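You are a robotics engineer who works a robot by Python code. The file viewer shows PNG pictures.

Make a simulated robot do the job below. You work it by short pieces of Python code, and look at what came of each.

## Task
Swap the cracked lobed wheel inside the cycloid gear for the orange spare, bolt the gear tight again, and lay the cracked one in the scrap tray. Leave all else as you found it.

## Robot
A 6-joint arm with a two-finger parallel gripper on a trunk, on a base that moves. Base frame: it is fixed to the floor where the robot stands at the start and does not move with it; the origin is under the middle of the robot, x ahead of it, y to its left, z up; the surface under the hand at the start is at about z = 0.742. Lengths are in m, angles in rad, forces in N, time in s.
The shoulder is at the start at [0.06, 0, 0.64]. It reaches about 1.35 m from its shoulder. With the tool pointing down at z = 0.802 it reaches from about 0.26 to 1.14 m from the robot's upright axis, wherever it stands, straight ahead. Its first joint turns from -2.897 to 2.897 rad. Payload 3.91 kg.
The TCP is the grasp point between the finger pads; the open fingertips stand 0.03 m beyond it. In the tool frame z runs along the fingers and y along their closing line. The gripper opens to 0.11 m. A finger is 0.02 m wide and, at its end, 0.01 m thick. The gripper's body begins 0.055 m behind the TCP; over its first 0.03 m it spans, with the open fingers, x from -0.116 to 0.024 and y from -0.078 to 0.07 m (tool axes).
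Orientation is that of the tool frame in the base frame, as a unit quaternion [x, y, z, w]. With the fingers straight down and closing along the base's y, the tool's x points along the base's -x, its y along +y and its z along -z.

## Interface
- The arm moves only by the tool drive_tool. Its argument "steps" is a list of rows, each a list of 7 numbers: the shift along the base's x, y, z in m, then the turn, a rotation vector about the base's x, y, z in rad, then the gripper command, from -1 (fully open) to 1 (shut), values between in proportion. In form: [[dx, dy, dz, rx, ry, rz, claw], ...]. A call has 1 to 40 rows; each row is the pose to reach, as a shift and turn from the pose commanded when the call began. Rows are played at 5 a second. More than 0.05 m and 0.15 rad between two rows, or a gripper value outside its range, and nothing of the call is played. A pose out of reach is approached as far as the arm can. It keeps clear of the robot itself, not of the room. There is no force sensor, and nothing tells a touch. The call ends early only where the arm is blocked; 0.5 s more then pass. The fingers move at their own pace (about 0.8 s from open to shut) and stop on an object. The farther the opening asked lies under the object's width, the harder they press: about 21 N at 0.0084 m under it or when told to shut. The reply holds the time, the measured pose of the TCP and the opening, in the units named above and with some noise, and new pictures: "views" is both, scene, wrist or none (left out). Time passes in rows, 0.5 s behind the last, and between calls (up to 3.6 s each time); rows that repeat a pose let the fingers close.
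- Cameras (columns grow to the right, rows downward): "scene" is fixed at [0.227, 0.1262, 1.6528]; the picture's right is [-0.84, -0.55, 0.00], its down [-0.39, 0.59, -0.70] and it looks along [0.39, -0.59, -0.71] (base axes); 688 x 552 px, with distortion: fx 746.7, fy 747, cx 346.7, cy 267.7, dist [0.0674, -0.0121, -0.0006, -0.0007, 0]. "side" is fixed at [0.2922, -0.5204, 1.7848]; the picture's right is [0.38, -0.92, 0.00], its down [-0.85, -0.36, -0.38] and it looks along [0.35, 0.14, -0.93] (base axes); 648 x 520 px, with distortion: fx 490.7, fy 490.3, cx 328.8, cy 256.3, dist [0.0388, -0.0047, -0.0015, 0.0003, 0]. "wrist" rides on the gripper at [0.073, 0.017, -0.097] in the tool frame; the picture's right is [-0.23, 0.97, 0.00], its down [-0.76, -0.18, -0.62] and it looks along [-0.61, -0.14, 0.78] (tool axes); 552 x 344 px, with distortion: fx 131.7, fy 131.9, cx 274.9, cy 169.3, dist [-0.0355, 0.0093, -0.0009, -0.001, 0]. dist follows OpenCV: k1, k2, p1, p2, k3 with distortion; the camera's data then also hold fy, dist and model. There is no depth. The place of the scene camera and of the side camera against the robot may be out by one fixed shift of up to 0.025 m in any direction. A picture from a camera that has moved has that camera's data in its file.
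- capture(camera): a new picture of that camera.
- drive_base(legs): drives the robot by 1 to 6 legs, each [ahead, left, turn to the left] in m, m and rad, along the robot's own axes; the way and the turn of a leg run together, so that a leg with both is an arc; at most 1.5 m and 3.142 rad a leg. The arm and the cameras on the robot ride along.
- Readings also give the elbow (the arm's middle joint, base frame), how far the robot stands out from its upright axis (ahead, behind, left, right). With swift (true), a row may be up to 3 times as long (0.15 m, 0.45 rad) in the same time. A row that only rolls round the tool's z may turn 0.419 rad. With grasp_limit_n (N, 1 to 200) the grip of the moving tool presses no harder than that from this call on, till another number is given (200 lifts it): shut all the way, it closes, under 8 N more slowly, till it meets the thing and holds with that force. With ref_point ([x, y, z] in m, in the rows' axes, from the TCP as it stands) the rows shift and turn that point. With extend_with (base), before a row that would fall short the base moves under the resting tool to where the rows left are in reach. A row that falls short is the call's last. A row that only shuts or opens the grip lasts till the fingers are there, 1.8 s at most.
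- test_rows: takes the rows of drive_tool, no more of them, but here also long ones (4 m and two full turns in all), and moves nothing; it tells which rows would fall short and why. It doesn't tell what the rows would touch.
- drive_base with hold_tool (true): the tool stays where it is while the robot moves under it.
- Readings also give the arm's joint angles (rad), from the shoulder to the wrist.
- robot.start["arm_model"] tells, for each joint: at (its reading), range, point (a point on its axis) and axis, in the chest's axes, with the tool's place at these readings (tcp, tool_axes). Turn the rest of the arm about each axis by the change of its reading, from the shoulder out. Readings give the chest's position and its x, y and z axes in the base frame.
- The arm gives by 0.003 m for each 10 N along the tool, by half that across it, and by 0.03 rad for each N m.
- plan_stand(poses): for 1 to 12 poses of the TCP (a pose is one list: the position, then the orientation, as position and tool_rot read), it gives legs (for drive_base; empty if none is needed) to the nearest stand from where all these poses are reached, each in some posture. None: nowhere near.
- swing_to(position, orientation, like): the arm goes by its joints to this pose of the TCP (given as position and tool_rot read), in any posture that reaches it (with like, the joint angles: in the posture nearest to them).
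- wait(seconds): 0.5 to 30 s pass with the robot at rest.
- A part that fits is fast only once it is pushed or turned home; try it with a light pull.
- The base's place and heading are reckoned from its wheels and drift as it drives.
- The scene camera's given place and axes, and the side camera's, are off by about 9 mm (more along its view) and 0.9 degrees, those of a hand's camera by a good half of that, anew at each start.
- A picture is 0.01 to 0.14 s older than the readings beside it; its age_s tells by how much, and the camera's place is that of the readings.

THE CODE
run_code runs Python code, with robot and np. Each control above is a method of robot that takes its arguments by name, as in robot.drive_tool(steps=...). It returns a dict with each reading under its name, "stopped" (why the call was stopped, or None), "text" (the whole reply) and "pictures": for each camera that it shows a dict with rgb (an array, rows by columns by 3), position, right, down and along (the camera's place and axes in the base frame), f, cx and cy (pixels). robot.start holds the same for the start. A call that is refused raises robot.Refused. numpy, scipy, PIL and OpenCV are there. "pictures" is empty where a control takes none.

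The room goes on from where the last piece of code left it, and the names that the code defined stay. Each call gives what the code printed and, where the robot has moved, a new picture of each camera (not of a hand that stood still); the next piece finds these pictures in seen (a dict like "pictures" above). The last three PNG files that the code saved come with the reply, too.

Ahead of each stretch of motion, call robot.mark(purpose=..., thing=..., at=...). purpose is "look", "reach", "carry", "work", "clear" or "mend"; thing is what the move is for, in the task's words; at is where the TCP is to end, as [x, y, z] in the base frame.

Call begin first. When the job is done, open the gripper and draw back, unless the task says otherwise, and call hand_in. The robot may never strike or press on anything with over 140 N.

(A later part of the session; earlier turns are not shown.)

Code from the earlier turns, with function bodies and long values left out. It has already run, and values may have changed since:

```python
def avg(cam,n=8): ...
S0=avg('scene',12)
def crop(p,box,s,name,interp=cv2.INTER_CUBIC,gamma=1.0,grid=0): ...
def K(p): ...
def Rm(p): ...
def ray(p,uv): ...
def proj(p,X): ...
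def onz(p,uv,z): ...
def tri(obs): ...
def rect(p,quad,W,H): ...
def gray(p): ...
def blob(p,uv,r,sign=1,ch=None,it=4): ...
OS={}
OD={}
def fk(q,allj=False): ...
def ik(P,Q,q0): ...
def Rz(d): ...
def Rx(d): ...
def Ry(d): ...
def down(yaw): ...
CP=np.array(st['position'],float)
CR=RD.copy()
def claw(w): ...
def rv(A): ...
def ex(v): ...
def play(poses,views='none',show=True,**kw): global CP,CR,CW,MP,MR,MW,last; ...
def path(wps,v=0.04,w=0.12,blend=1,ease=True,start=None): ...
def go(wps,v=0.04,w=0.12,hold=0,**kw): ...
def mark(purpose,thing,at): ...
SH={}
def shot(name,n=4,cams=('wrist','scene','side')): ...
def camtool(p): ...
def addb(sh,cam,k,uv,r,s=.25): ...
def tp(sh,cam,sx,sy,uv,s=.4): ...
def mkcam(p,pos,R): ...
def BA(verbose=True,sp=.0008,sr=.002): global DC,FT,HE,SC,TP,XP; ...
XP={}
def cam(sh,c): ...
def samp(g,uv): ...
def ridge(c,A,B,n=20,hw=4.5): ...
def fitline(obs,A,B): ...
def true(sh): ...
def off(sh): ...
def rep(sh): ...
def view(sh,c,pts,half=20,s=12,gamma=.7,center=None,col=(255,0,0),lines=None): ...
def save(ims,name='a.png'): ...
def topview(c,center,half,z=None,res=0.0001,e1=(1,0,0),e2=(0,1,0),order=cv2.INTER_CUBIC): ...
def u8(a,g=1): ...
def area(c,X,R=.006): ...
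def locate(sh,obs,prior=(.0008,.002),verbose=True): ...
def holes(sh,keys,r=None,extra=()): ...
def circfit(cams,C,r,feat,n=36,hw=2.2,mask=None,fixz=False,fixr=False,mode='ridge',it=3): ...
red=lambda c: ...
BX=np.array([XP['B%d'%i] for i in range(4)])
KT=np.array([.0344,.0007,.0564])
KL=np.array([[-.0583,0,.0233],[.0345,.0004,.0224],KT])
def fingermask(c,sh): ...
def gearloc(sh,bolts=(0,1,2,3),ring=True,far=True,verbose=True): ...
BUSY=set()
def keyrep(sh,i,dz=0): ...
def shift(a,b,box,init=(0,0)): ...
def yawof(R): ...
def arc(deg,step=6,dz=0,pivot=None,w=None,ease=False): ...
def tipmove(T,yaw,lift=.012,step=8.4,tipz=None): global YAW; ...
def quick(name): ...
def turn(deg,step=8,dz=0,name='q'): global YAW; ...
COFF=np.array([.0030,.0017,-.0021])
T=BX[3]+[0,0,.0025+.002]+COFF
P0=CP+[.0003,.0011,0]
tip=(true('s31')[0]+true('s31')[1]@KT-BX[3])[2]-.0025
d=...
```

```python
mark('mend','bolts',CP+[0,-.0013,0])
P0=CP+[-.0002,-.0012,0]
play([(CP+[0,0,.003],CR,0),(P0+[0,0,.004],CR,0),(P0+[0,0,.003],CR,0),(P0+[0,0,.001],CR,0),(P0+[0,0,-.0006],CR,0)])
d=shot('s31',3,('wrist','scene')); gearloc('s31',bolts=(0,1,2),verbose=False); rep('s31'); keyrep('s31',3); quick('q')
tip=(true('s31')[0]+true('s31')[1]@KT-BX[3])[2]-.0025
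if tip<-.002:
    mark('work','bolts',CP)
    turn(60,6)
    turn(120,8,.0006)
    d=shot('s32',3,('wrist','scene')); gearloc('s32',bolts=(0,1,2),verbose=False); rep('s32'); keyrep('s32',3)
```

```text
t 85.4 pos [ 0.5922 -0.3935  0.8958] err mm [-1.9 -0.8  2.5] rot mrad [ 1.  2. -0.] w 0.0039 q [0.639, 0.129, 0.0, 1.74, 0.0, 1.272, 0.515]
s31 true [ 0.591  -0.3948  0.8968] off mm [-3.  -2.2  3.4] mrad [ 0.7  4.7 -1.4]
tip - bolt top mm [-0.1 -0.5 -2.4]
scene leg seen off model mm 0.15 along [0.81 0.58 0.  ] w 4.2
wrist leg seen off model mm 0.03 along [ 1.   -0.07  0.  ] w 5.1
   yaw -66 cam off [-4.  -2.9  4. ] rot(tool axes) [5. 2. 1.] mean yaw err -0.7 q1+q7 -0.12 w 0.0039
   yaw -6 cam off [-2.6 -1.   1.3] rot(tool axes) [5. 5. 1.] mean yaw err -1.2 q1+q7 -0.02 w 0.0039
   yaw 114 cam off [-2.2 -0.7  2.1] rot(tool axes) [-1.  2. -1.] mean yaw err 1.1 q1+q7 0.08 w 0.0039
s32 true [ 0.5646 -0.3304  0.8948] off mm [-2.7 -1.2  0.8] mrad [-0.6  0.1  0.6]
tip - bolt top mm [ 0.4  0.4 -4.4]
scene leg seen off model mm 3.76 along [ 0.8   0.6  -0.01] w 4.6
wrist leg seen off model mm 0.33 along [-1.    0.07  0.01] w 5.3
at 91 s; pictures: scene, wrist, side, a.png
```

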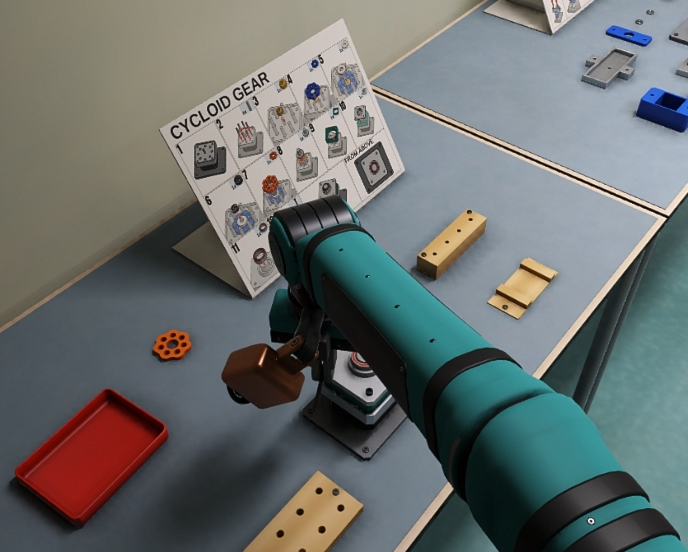

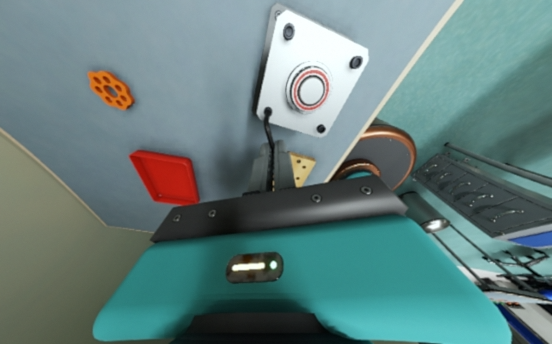

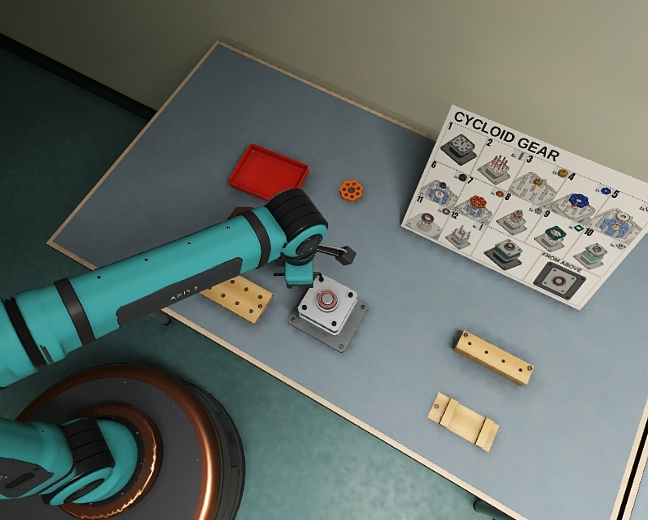

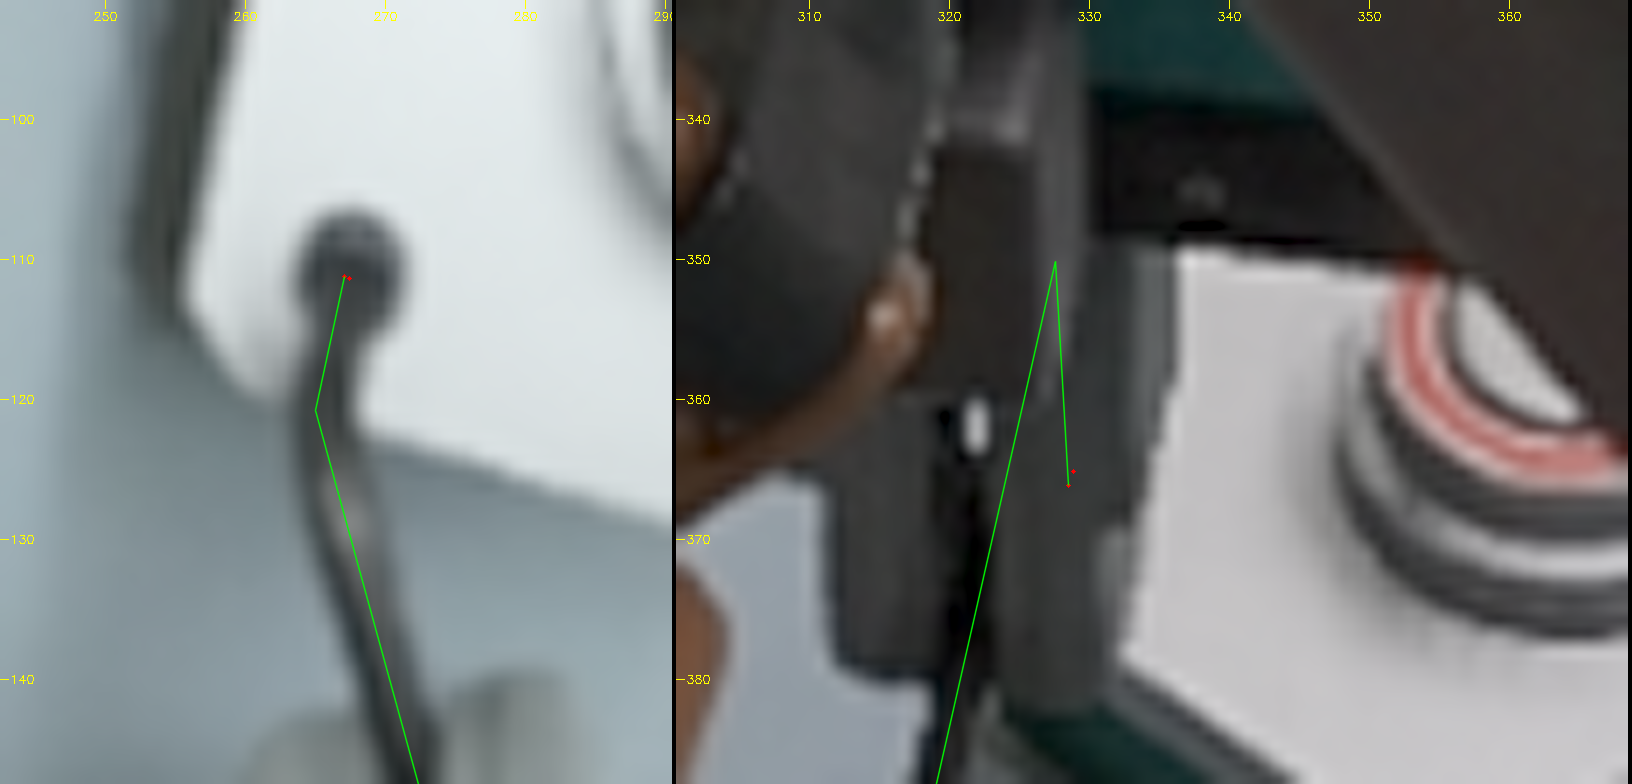

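```python
T=XP['P0']+[0,0,.004]+COFF; print(XP['P0'])
Q=down(-6)
mark('carry','hex key',T-Q@KT)
T0=CP+CR@KT
go([(CP+[0,0,.015],CR,0,.006),(T0+[-.012,.06,.02]-down(75)@KT,down(75),0),(T+[0,-.003,.045]-down(15)@KT,down(15),0),(T-Q@KT,Q,0,.015)],w=.14,hold=1); YAW=-6
d=shot('s33',4); holes('s33',['P1','P2','P4','P5','P6']); rep('s33'); P,R=true('s33'); kw=KL@R.T+P; print((kw[2]-XP['P0'])*1e3)
save([view('s33','wrist',[XP['P0'],XP['P4'],XP['P5'],XP['P1']],(60,55),9,center=(290,95),lines=[kw],gamma=.6),view('s33','scene',[XP['P0']],(40,40),10,lines=[kw])])
for i,k in enumerate(('B0','B1','B2','B3')): print(k,blob(d['side'],OD[k],3.6)-OD[k],blob(d['scene'],OS[k],5)-OS[k])
```

```text
[ 0.5145 -0.2423  0.7576]
t 96.0 pos [ 0.5491 -0.2449  0.8177] err mm [-2.5 -0.   1.8] rot mrad [0. 6. 1.] w 0.0039 q [0.464, -0.016, 0.0, 2.059, 0.0, 1.1, -0.361]
locate [-0.4 -0.3  0.  -0.2  0.2  0.5] res [[-0.0, -0.0], [-0.0, 0.1], [-0.0, 0.0], [0.1, 0.1], [-0.1, -0.2]]
s33 true [ 0.5478 -0.2451  0.818 ] off mm [-3.8 -0.2  2.1] mrad [1.8 2.4 2.4]
[-0.9634  1.4852  4.1297]
B0 [ 0.0255 -0.0669] [-0.0069 -0.248 ]
B1 [ 0.005  -0.0209] [ 0.0097 -0.2503]
B2 [-0.0115 -0.0333] [-0.242   8.8798]
B3 [-0.0005 -0.0592] [-8.2201  9.9078]
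at 96 s; pictures: scene, wrist, side, a.png
```

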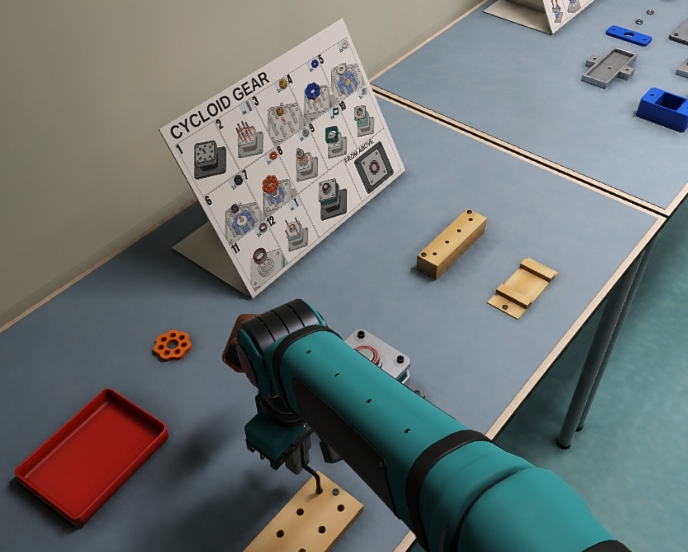

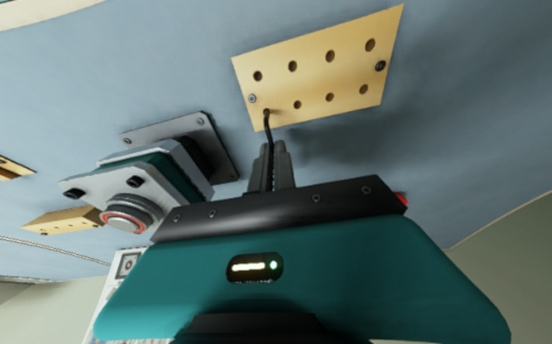

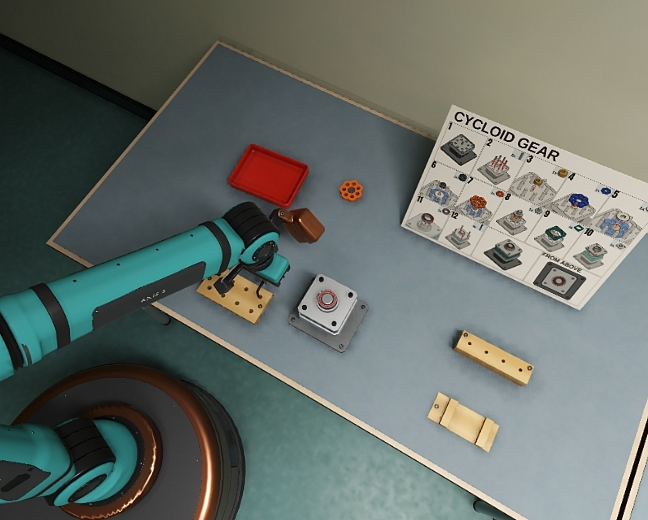

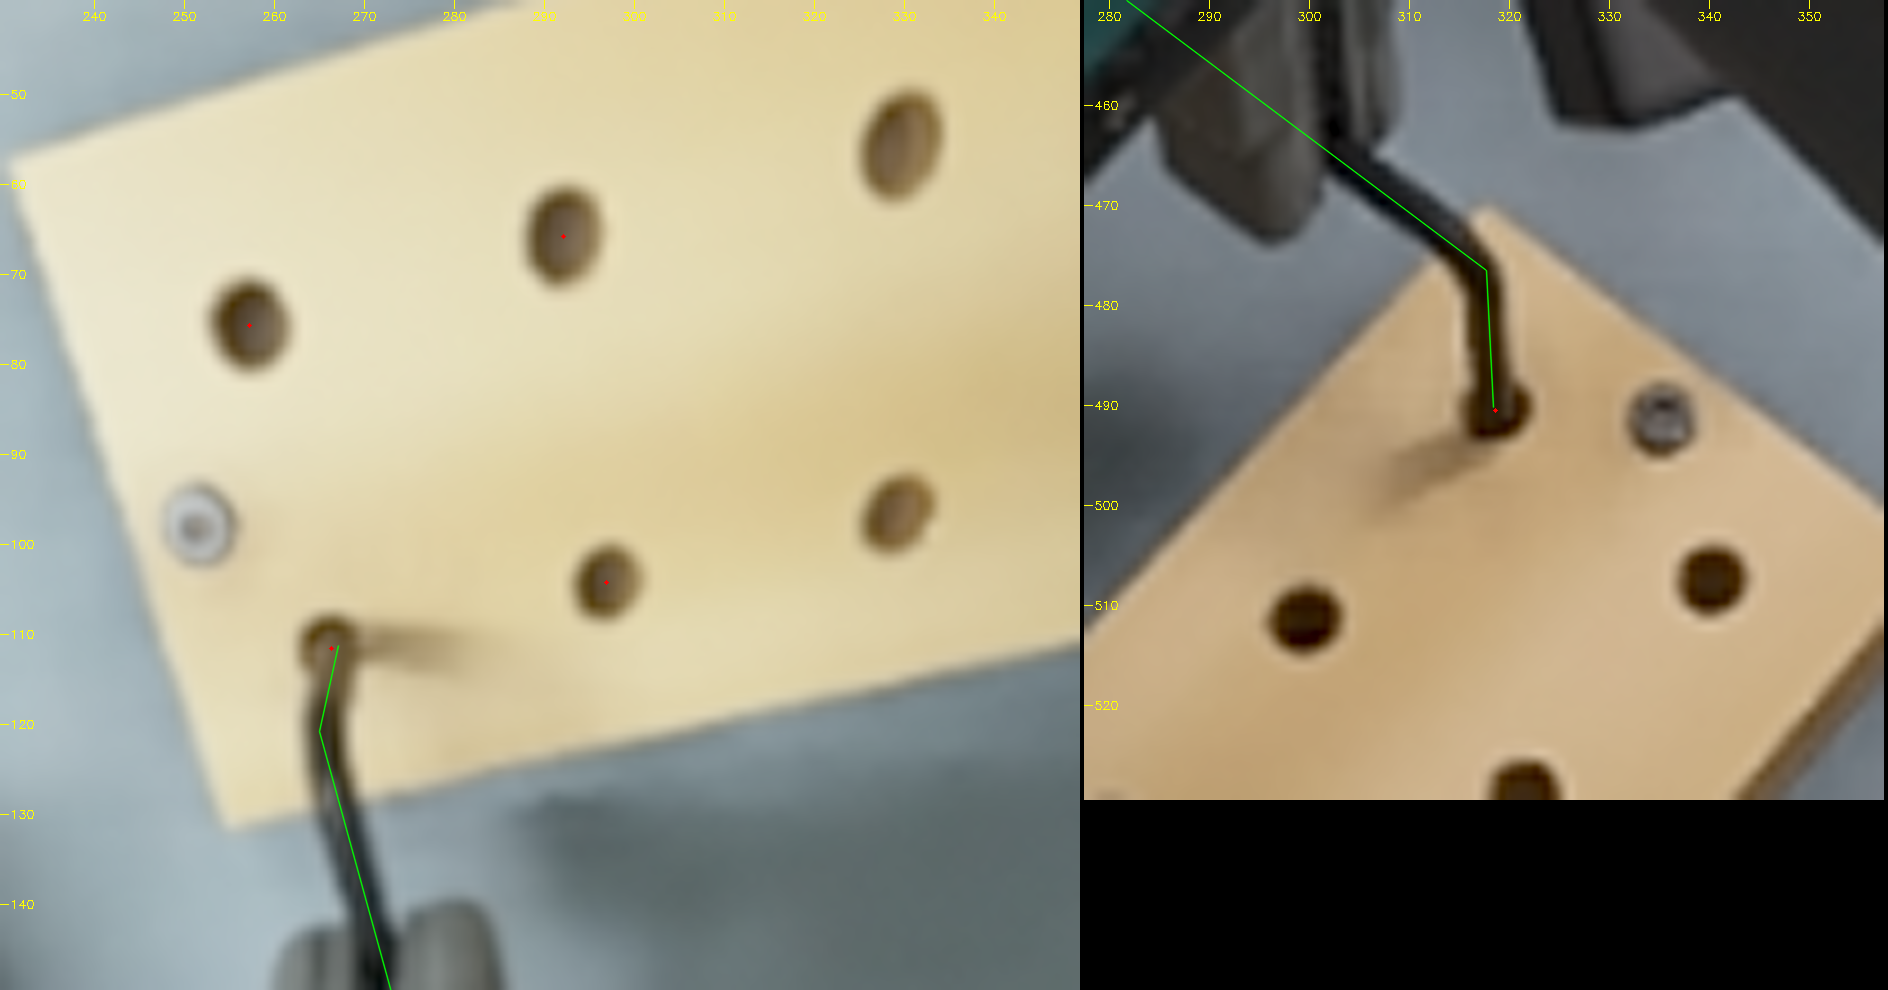

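```python
P1=CP+[.0007,-.0012,-.006]; P2=CP+[.0007,-.0012,-.0135]
piv=P2+CR@KT+[0,0,.005]; Rt_=ex(CR[:,1]*np.radians(12)); print(Rt_@np.array([1,0,0]))
go([(P1,CR,0,.004),(P2,CR,0,.004),(piv+Rt_@(P2-piv),Rt_@CR,0,.004)],w=.07)
d=shot('s34',3); holes('s34',['P1','P2','P4','P5','P6']); rep('s34'); P,R=true('s34'); kw=KL@R.T+P; print((kw[2]-XP['P0'])*1e3)
save([view('s34','wrist',[XP['P0']],(40,40),10,center=(270,115),lines=[kw],gamma=.6),view('s34','scene',[XP['P0']],(50,40),10,center=(295,470),lines=[kw])])
```

```text
[ 0.9784  0.0023 -0.2068]
t 98.0 pos [ 0.5593 -0.2469  0.7963] err mm [-2.9  0.2  2.2] rot mrad [-3. -1.  2.] w 0.0039 q [0.435, 0.082, 0.0, 2.0, -0.073, 1.255, -0.302]
locate [-2.2 -0.3 -0.6 -0.1  0.   1.5] res [[0.0, -0.0], [-0.1, -0.0], [0.1, 0.1], [-0.0, -0.0], [-0.0, -0.1]]
s34 true [ 0.5588 -0.2479  0.7966] off mm [-3.4 -0.8  2.5] mrad [-2.8  0.9  2.3]
[-0.7488 -0.3773 -9.0109]
at 98 s; pictures: scene, wrist, side, a.png
```

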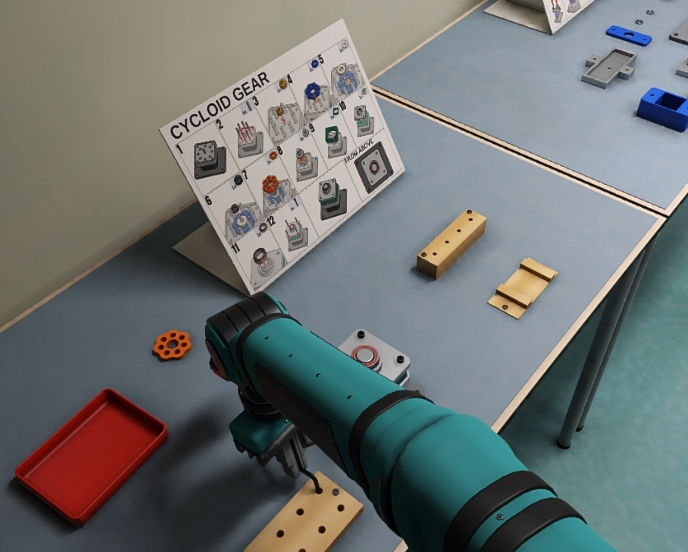

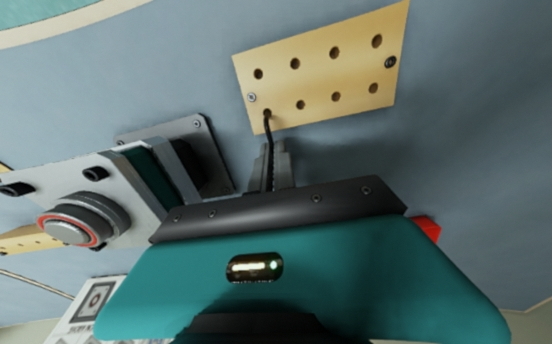

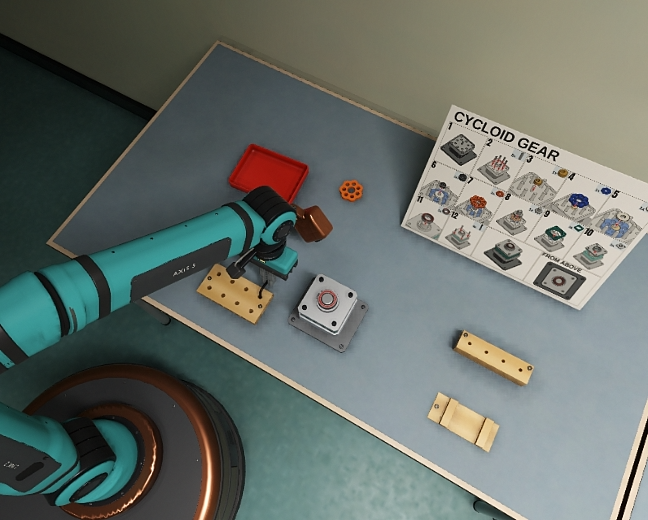

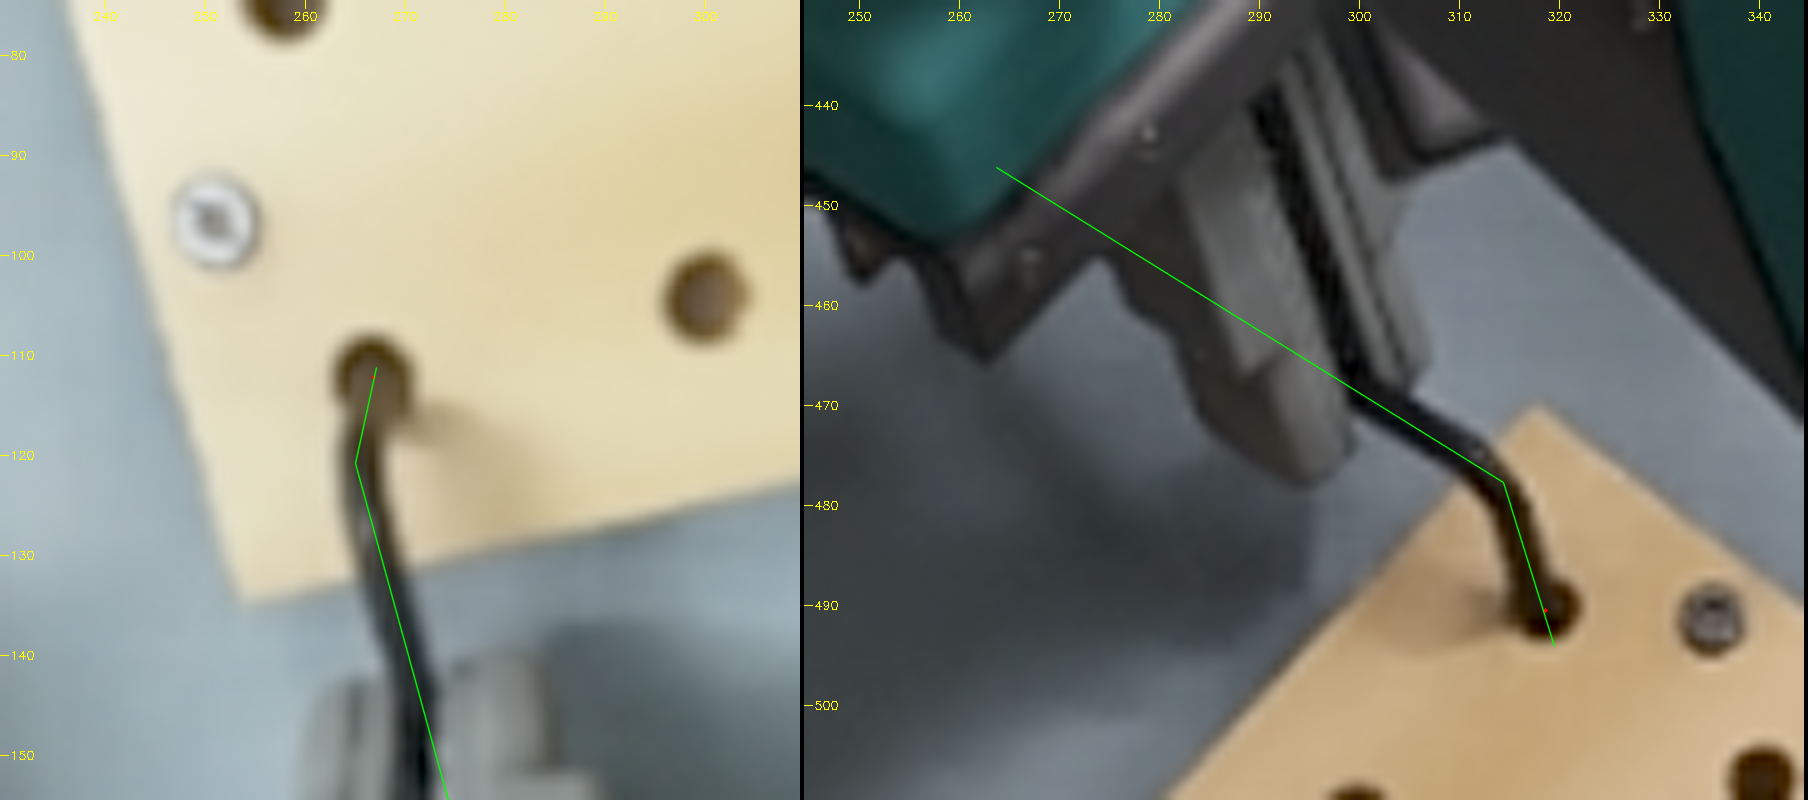

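```python
P0=CP+[0,0,-.002]
play([(P0,CR,0),(P0,CR,0)],show=False)
mark('clear','hex key',P0+[0,0,.03])
play([(P0,CR,.008),(P0,CR,.014),(P0,CR,.014)])
d=shot('s35',3); holes('s35',['P1','P2','P4','P5','P6']); P,R=true('s35'); kw=KL@R.T+P
save([view('s35','wrist',[XP['P0']],(40,40),10,center=(270,125),lines=[kw],gamma=.6),view('s35','scene',[XP['P0']],(50,40),10,center=(295,470),lines=[kw])])
GC=np.r_[XP['RING'][:2],0]; GY=np.degrees(np.arctan2(*((BX[0]+BX[3]-BX[1]-BX[2])[[1,0]]))); print(GC,GY)
def G(x,y,z): return GC+Rz(GY)@np.array([x,y,0])+[0,0,z]
def octa(h,ch,z,C=None,yaw=None):
    pts=[(h,h-ch),(h-ch,h),(-h+ch,h),(-h,h-ch),(-h,-h+ch),(-h+ch,-h),(h-ch,-h),(h,-h+ch),(h,h-ch)]
    C=GC if C is None else C; yaw=GY if yaw is None else yaw
    return np.array([np.r_[C[:2],z]+Rz(yaw)@np.array([x,y,0]) for x,y in pts])
def circ(C,r,n=48): th=np.linspace(0,2*np.pi,n); return np.array(C)+r*np.c_[np.cos(th),np.sin(th),0*th]
L=[octa(.046,.006,.8379),circ(G(0,0,.8556),.0185),circ(G(0,0,.846),.0225)]
save([view('s0','scene',BX,(55,60),8,center=(364,378),lines=L),view('s22','wrist',BX,(62,62),8,center=(305,65),lines=L)],'b.png')
```

```text
t 99.4 pos [ 0.5605 -0.2478  0.7926] err mm [-1.7 -0.7  0.5] rot mrad [-1.  1.  2.] w 0.014 q [0.433, 0.086, 0.0, 2.002, -0.073, 1.251, -0.302]
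locate [-1.2  0.2 -0.1  0.   0.2  0.7] res [[0.1, 0.0], [-0.1, 0.0], [0.0, 0.0], [0.0, -0.0], [-0.1, -0.1]]
[ 0.5404 -0.3924  0.    ] -6.316181217872785
at 99 s; pictures: scene, wrist, side, a.png, b.png
```

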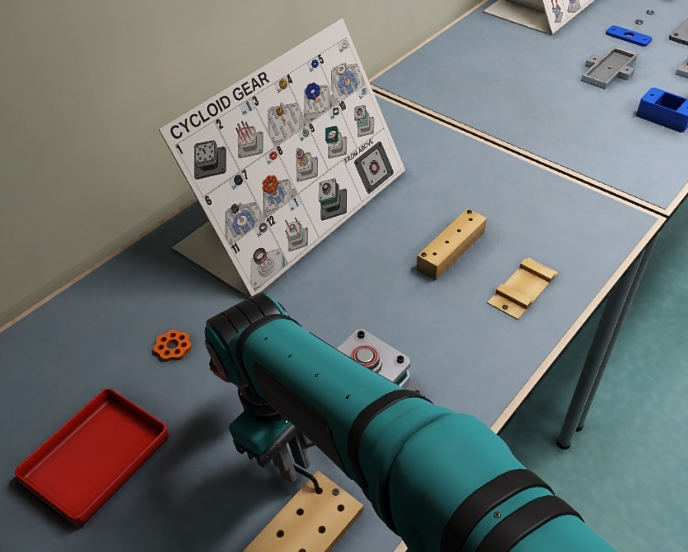

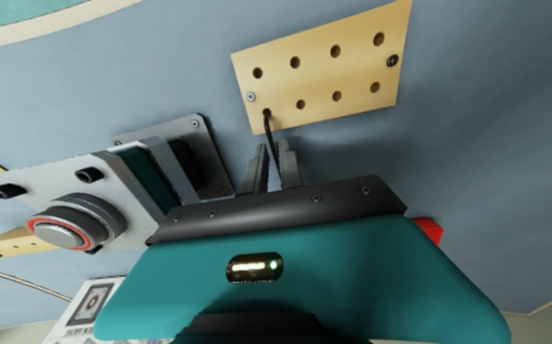

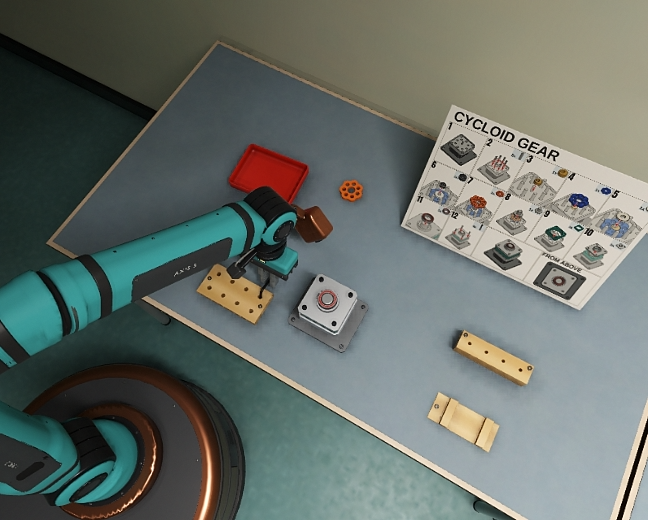

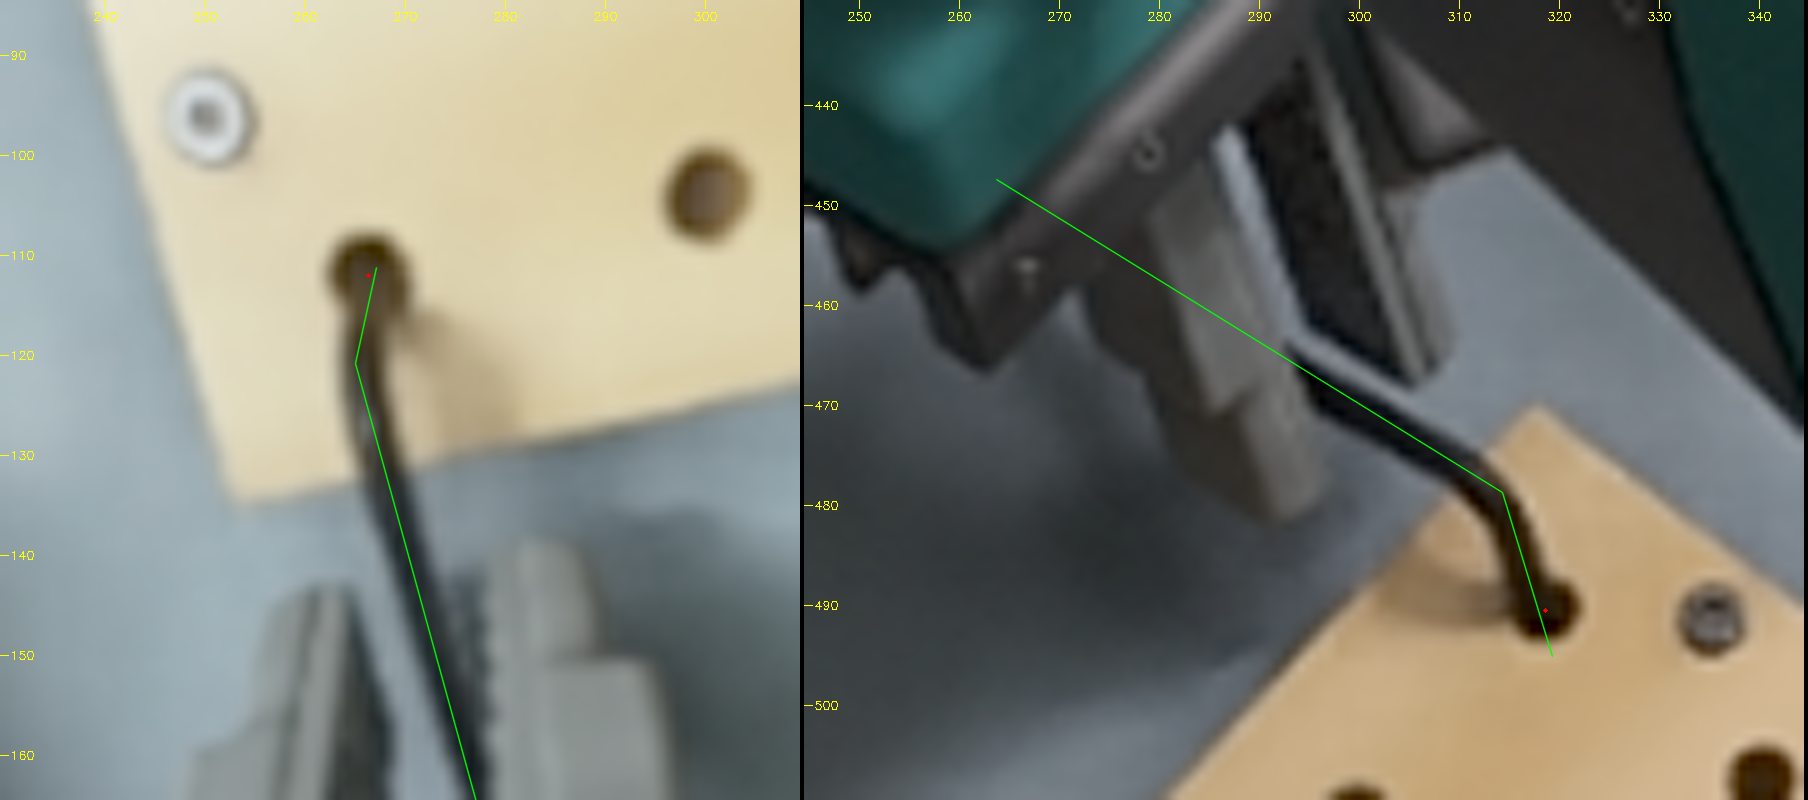

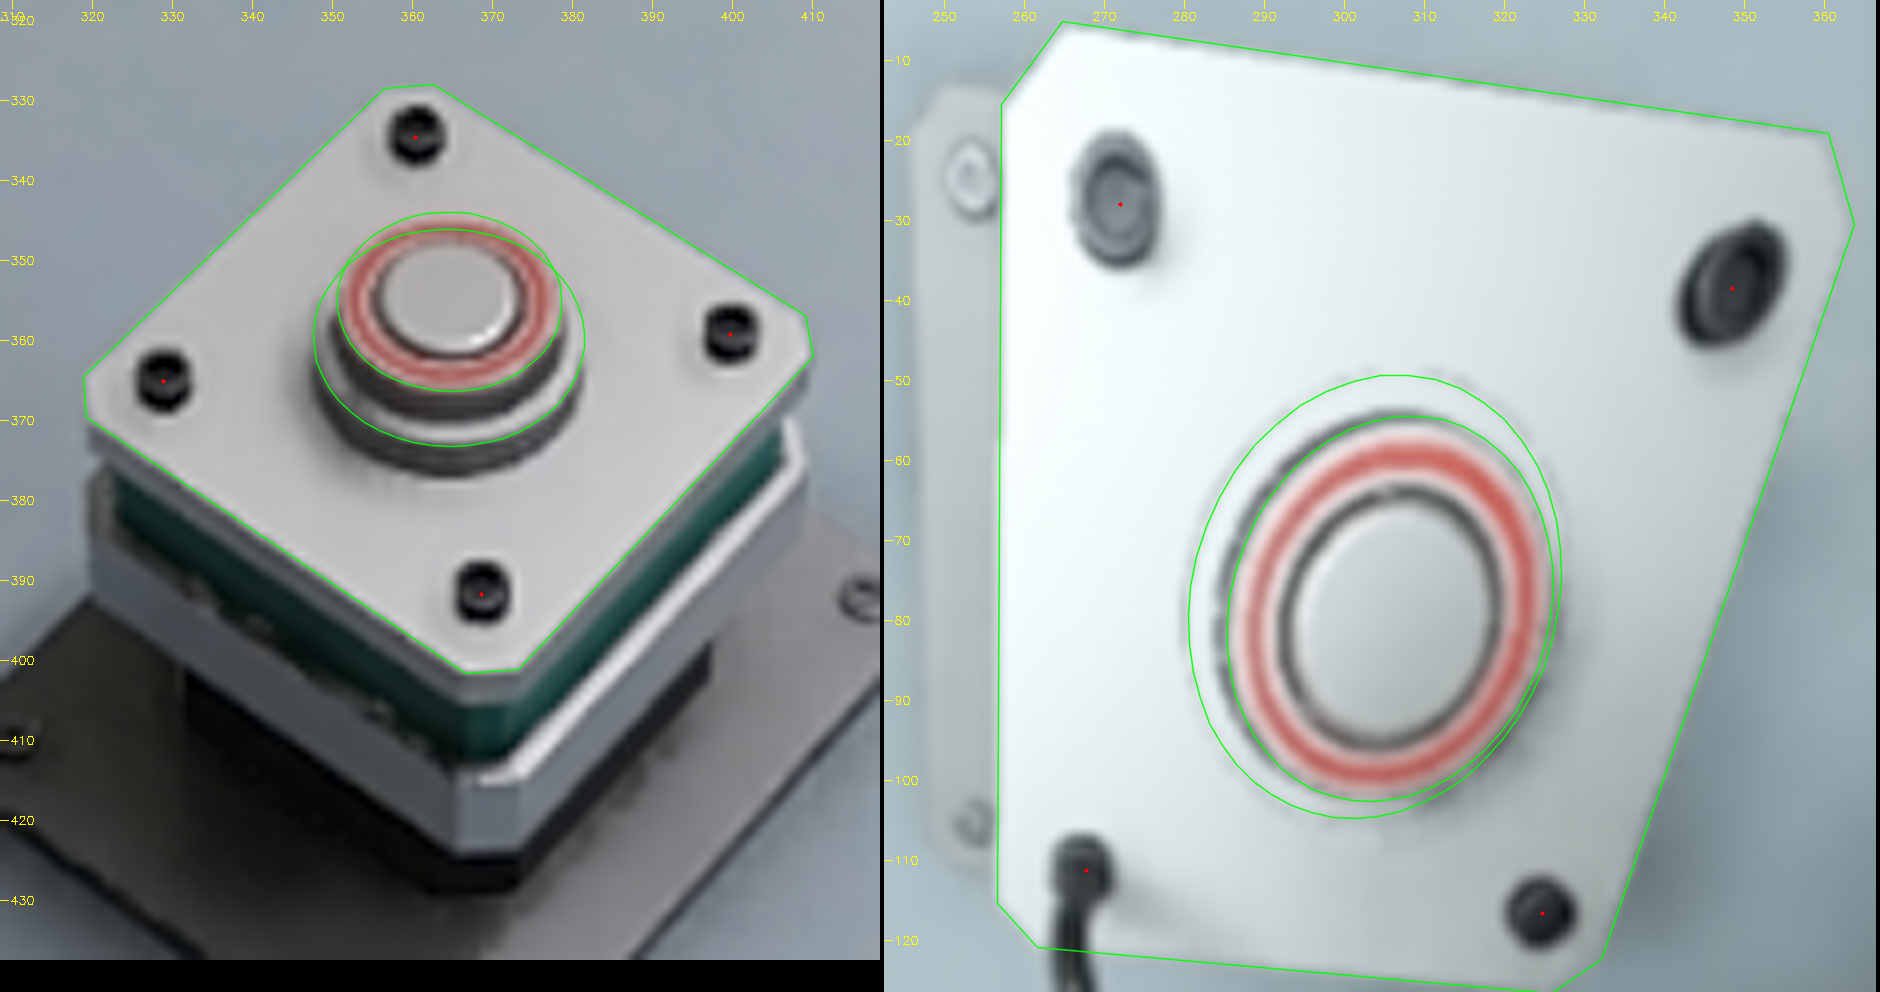

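```python
KEYPARK=(CP.copy(),CR.copy()); BUSY.add('P0')
ZC=.8377
COFF=np.array([.0031,.0015,-.0022])
tg=np.r_[BX[3][:2],ZC+.0013+.0298]
mark('reach','bolts',tg)
go([(CP-CR[:,2]*.025,CR,.014,.012),([.575,-.265,.875],down(-50),.014),([.58,-.33,.905],down(-125),.014),(tg+COFF+[0,.002,.022],down(-180),.015),(tg+COFF+[0,0,.008],down(-203),.015,.01)],w=.145,hold=1); YAW=-203
d=shot('s36',4); gearloc('s36',bolts=(0,1,2)); rep('s36'); P,R=true('s36'); print('bolt in tool',(R.T@(BX[3]-P)*1e3).round(1), 'base',((P+R[:,2]*.03-BX[3])*1e3).round(1))
def pads(sh):
    P,R=true(sh); w=SH[sh]['MW']/2
    return [np.array([[.01,s*w,.01],[.01,s*w,.03],[-.01,s*w,.03],[-.01,s*w,.01]])@R.T+P for s in (1,-1)]
save([view('s36','wrist',[BX[3]],(35,35),11,lines=pads('s36'),gamma=.6),view('s36','scene',[BX[3]],(35,35),11,lines=pads('s36'))])
```

```text
t 105.4 pos [ 0.5791 -0.3629  0.8758] err mm [-1.6 -1.9  1.2] rot mrad [ 4. -1.  3.] w 0.014 q [0.611, 0.091, 0.0, 1.827, 0.003, 1.223, 2.929]
['B0', 'B1', 'P2', 'P3', 'RING']
locate [ 0.1 -0.1 -1.6  1.3  0.3  2.6] res [[-0.2, -0.0], [-0.1, -0.1], [0.2, 0.2], [0.2, 0.5], [0.1, -0.0]]
s36 true [ 0.5779 -0.3628  0.8757] off mm [-2.8 -1.8  1.1] mrad [5.2 2.2 1.7]
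bolt in tool [-0.2  0.  35.4] base [ 0.2 -0.1  5.4]
at 105 s; pictures: scene, wrist, side, a.png
```

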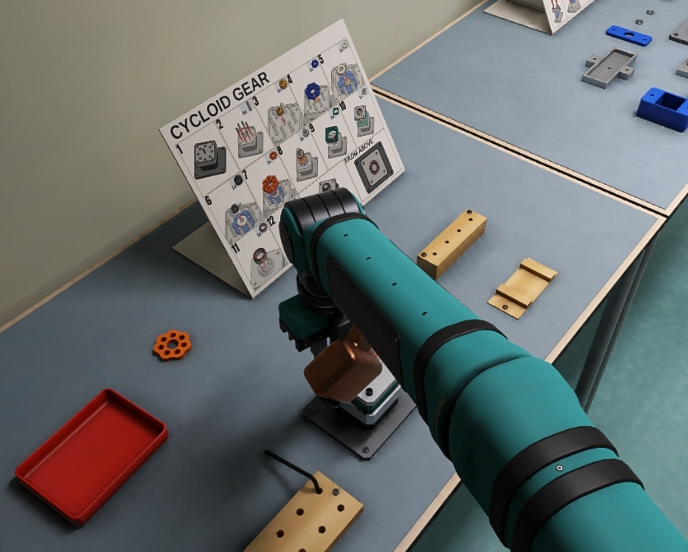

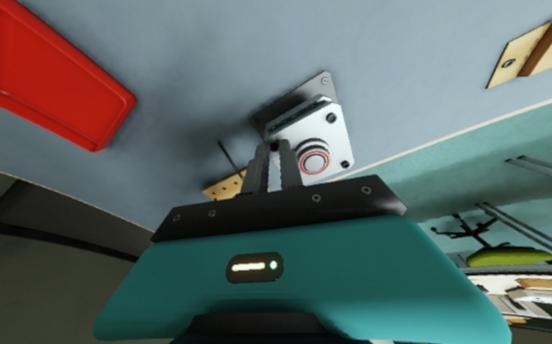

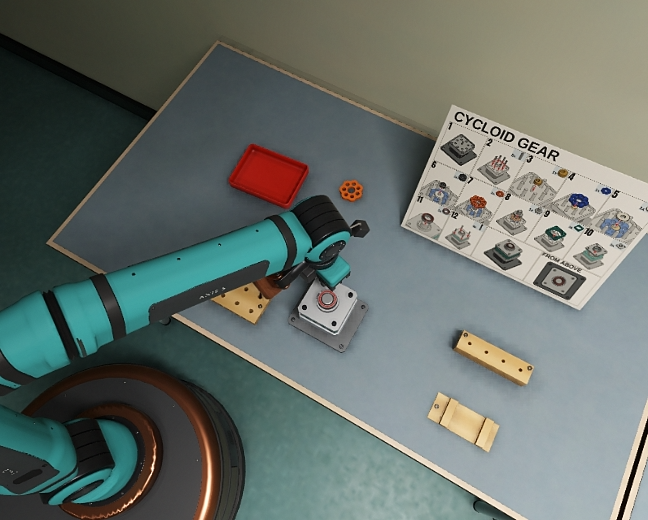

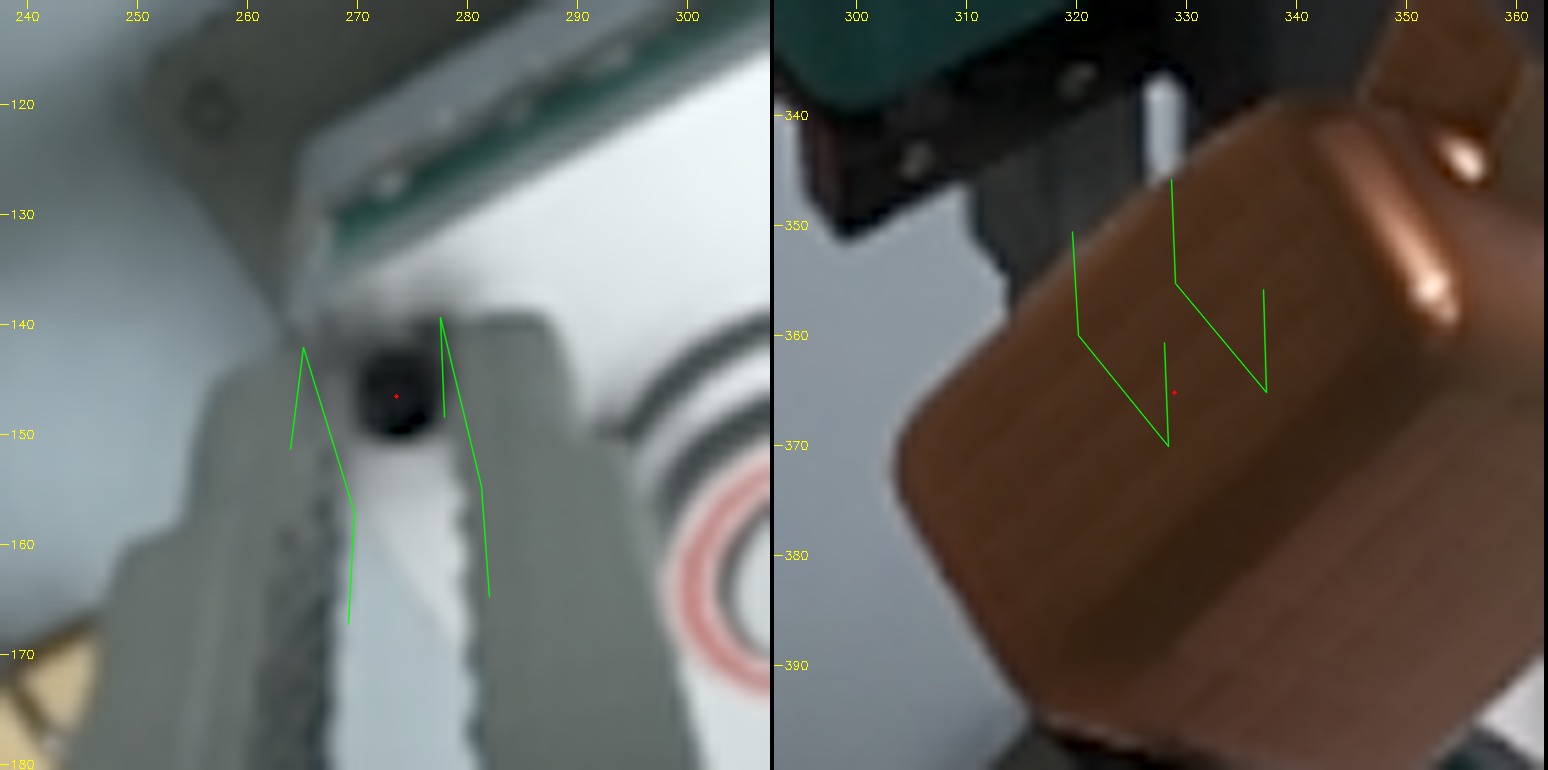

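```python
def roll(y0,y1,P,w,step=23.5):
    n=int(np.ceil(abs(y1-y0)/step)); return [(P,down(y0+(y1-y0)*k/n),w) for k in range(1,n+1)]
P0=CP+[0,0,-.0068]
go([(P0,CR,.014,.004)])
mark('work','bolts',P0-COFF)
play([(P0,CR,0)]); quick('q')
Y0,Y1=-203,127
play(roll(Y0,Y1,P0,0)+[(P0,down(Y1),0)]); YAW=Y1; quick('q')
play([(P0,CR,.014)]+roll(Y1,-57,P0,.014)); YAW=-57
d=shot('s37',6,('wrist','scene')); gearloc('s37',bolts=(0,1,2)); rep('s37')
save([view('s37','wrist',[BX[3]],(25,25),14,lines=pads('s37'),gamma=.6),view('s37','scene',[BX[3]],(25,25),14,gamma=.5)])
```

```text
t 106.1 pos [ 0.579  -0.3619  0.8681] err mm [-1.7 -0.9  0.3] rot mrad [4. 1. 5.] w 0.014 q [0.611, 0.093, 0.0, 1.838, 0.003, 1.211, 2.929]
t 106.7 pos [ 0.5788 -0.3621  0.8682] err mm [-1.9 -1.1  0.4] rot mrad [-2.  0.  3.] w 0.0089 q [0.609, 0.091, 0.0, 1.84, 0.0, 1.206, 2.93]
   yaw -203 cam off [-2.5 -1.2  1.2] rot(tool axes) [-1.  1. -3.] mean yaw err 2.8 q1+q7 0.23 w 0.0089
t 110.3 pos [ 0.5789 -0.3609  0.8695] err mm [-1.8  0.1  1.7] rot mrad [ 1.  2. -2.] w 0.0089 q [0.611, 0.093, 0.0, 1.836, 0.002, 1.211, -2.826]
   yaw 127 cam off [-3.  -2.1  2.2] rot(tool axes) [ 1. -2.  2.] mean yaw err -2.3 q1+q7 -0.09 w 0.0089
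t 113.0 pos [ 0.5783 -0.3623  0.8692] err mm [-2.4 -1.3  1.4] rot mrad [ 3.  5. -2.] w 0.014 q [0.611, 0.094, 0.0, 1.836, 0.0, 1.213, 0.389]
['B1', 'B2', 'RING']
locate [-0.3  0.1 -0.3  0.5 -0.4 -0.1] res [[0.2, -0.3], [-0.0, -0.0], [-0.0, 0.1]]
s37 true [ 0.5777 -0.3628  0.8691] off mm [-3.  -1.8  1.3] mrad [ 1.4  5.1 -6.5]
at 113 s; pictures: scene, wrist, side, a.png
```

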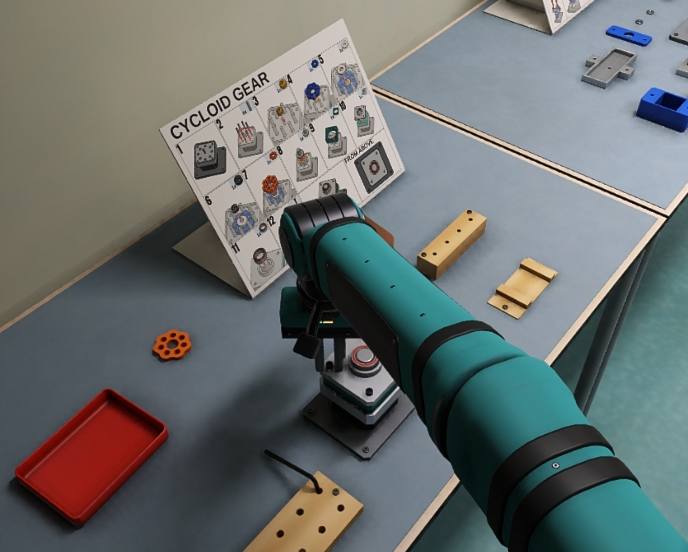

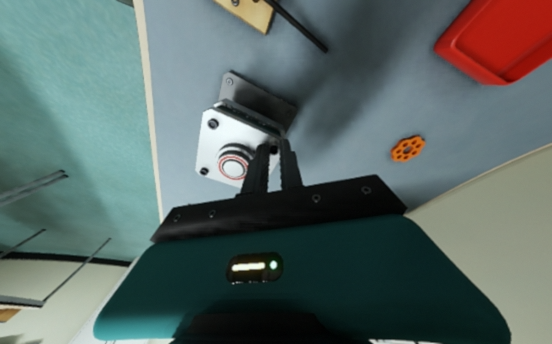

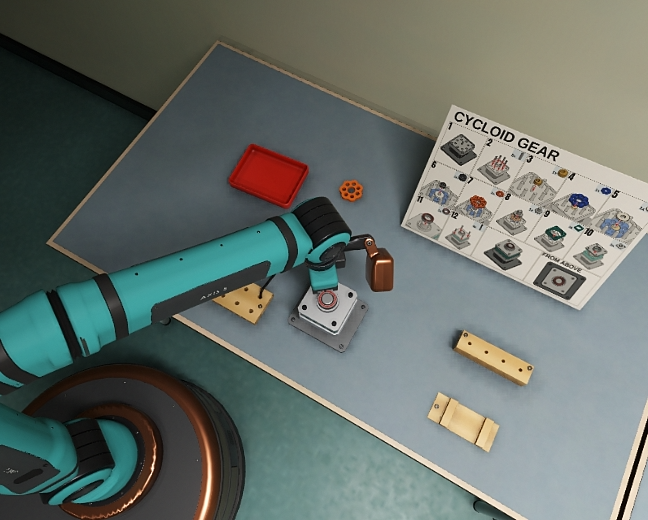

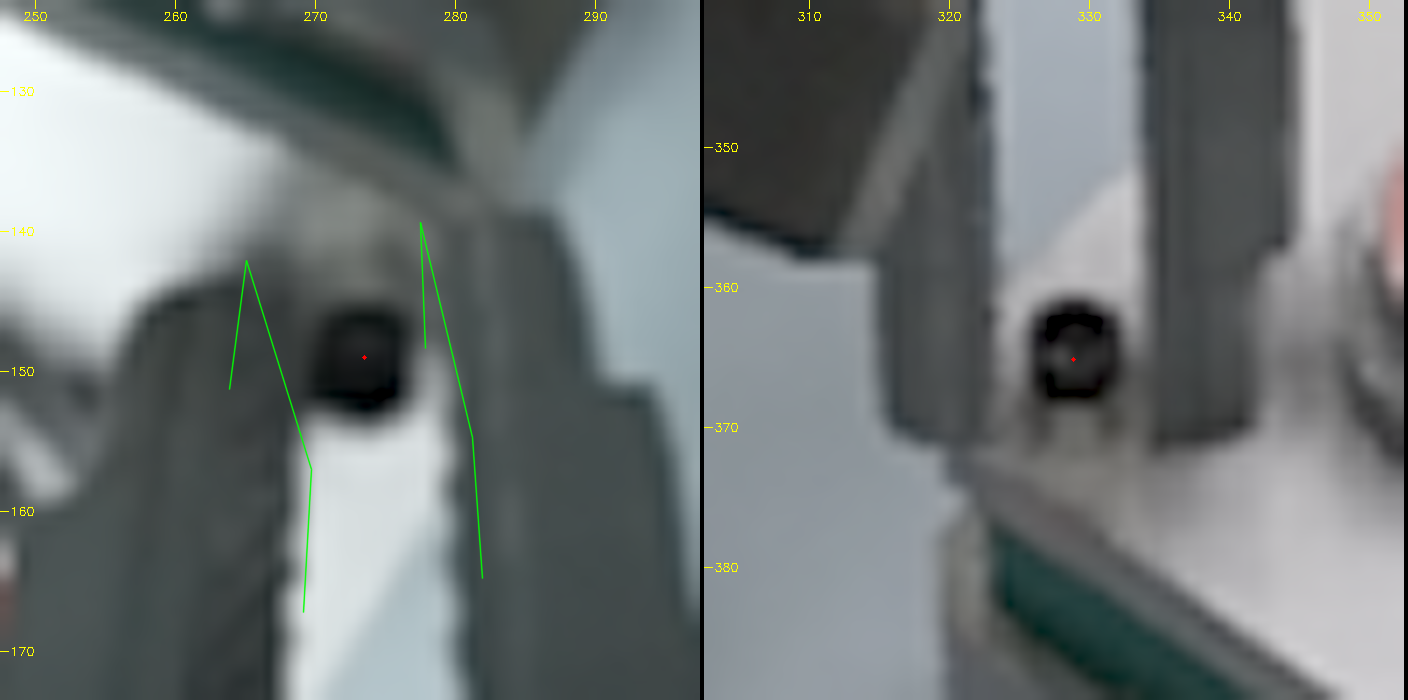

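```python
def topedge(p,i):
    g=gray(p); u,v=OS['B%d'%i]; vv=np.arange(v-13,v+.01,.05); pr=np.mean([samp(g,np.c_[vv*0+u+du,vv]) for du in (-.7,0,.7)],0)
    j=np.argmax(pr<30); bg=np.median(pr[max(0,j-70):j-35]); k=np.argmax(pr<bg/2); return vv[k]
def rise(p,i): return round((topedge(S0,i)-topedge(p,i))/np.linalg.norm(proj(SC,BX[i]+[0,0,.001])-proj(SC,BX[i])),2)
print(rise(d['scene'],3))
def stroke_out(i,dz=.0008,look=True):
    global YAW
    P=CP+[0,0,dz]
    ps=[(P,CR,.014)]+roll(YAW,Y0,P,.014)+[(P,down(Y0),.014),(P,down(Y0),0)]+roll(Y0,Y1,P,0)+[(P,down(Y1),0)]
    play(ps); YAW=Y1
    if look:
        play([(P,CR,.014)]+roll(Y1,-57,P,.014),show=False); YAW=-57
        d=shot('q',4,('scene',)); print('rise',rise(d['scene'],i)); return d
ims=[]
for k in range(2):
    d=stroke_out(3,.001); ims.append(view('q','scene',[BX[3]],(20,20),14,gamma=.5))
save(ims)
```

```text
1.63
t 119.3 pos [ 0.5795 -0.3625  0.8723] err mm [-1.2 -1.5  3.5] rot mrad [-2.  1.  0.] w 0.0089 q [0.609, 0.091, 0.0, 1.836, -0.002, 1.21, -2.826]
rise 2.61
t 128.1 pos [ 0.5791 -0.3614  0.8718] err mm [-1.6 -0.4  2. ] rot mrad [3. 1. 0.] w 0.0085 q [0.611, 0.093, 0.0, 1.833, 0.002, 1.216, -2.827]
rise 3.59
at 131 s; pictures: scene, wrist, side, a.png
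```

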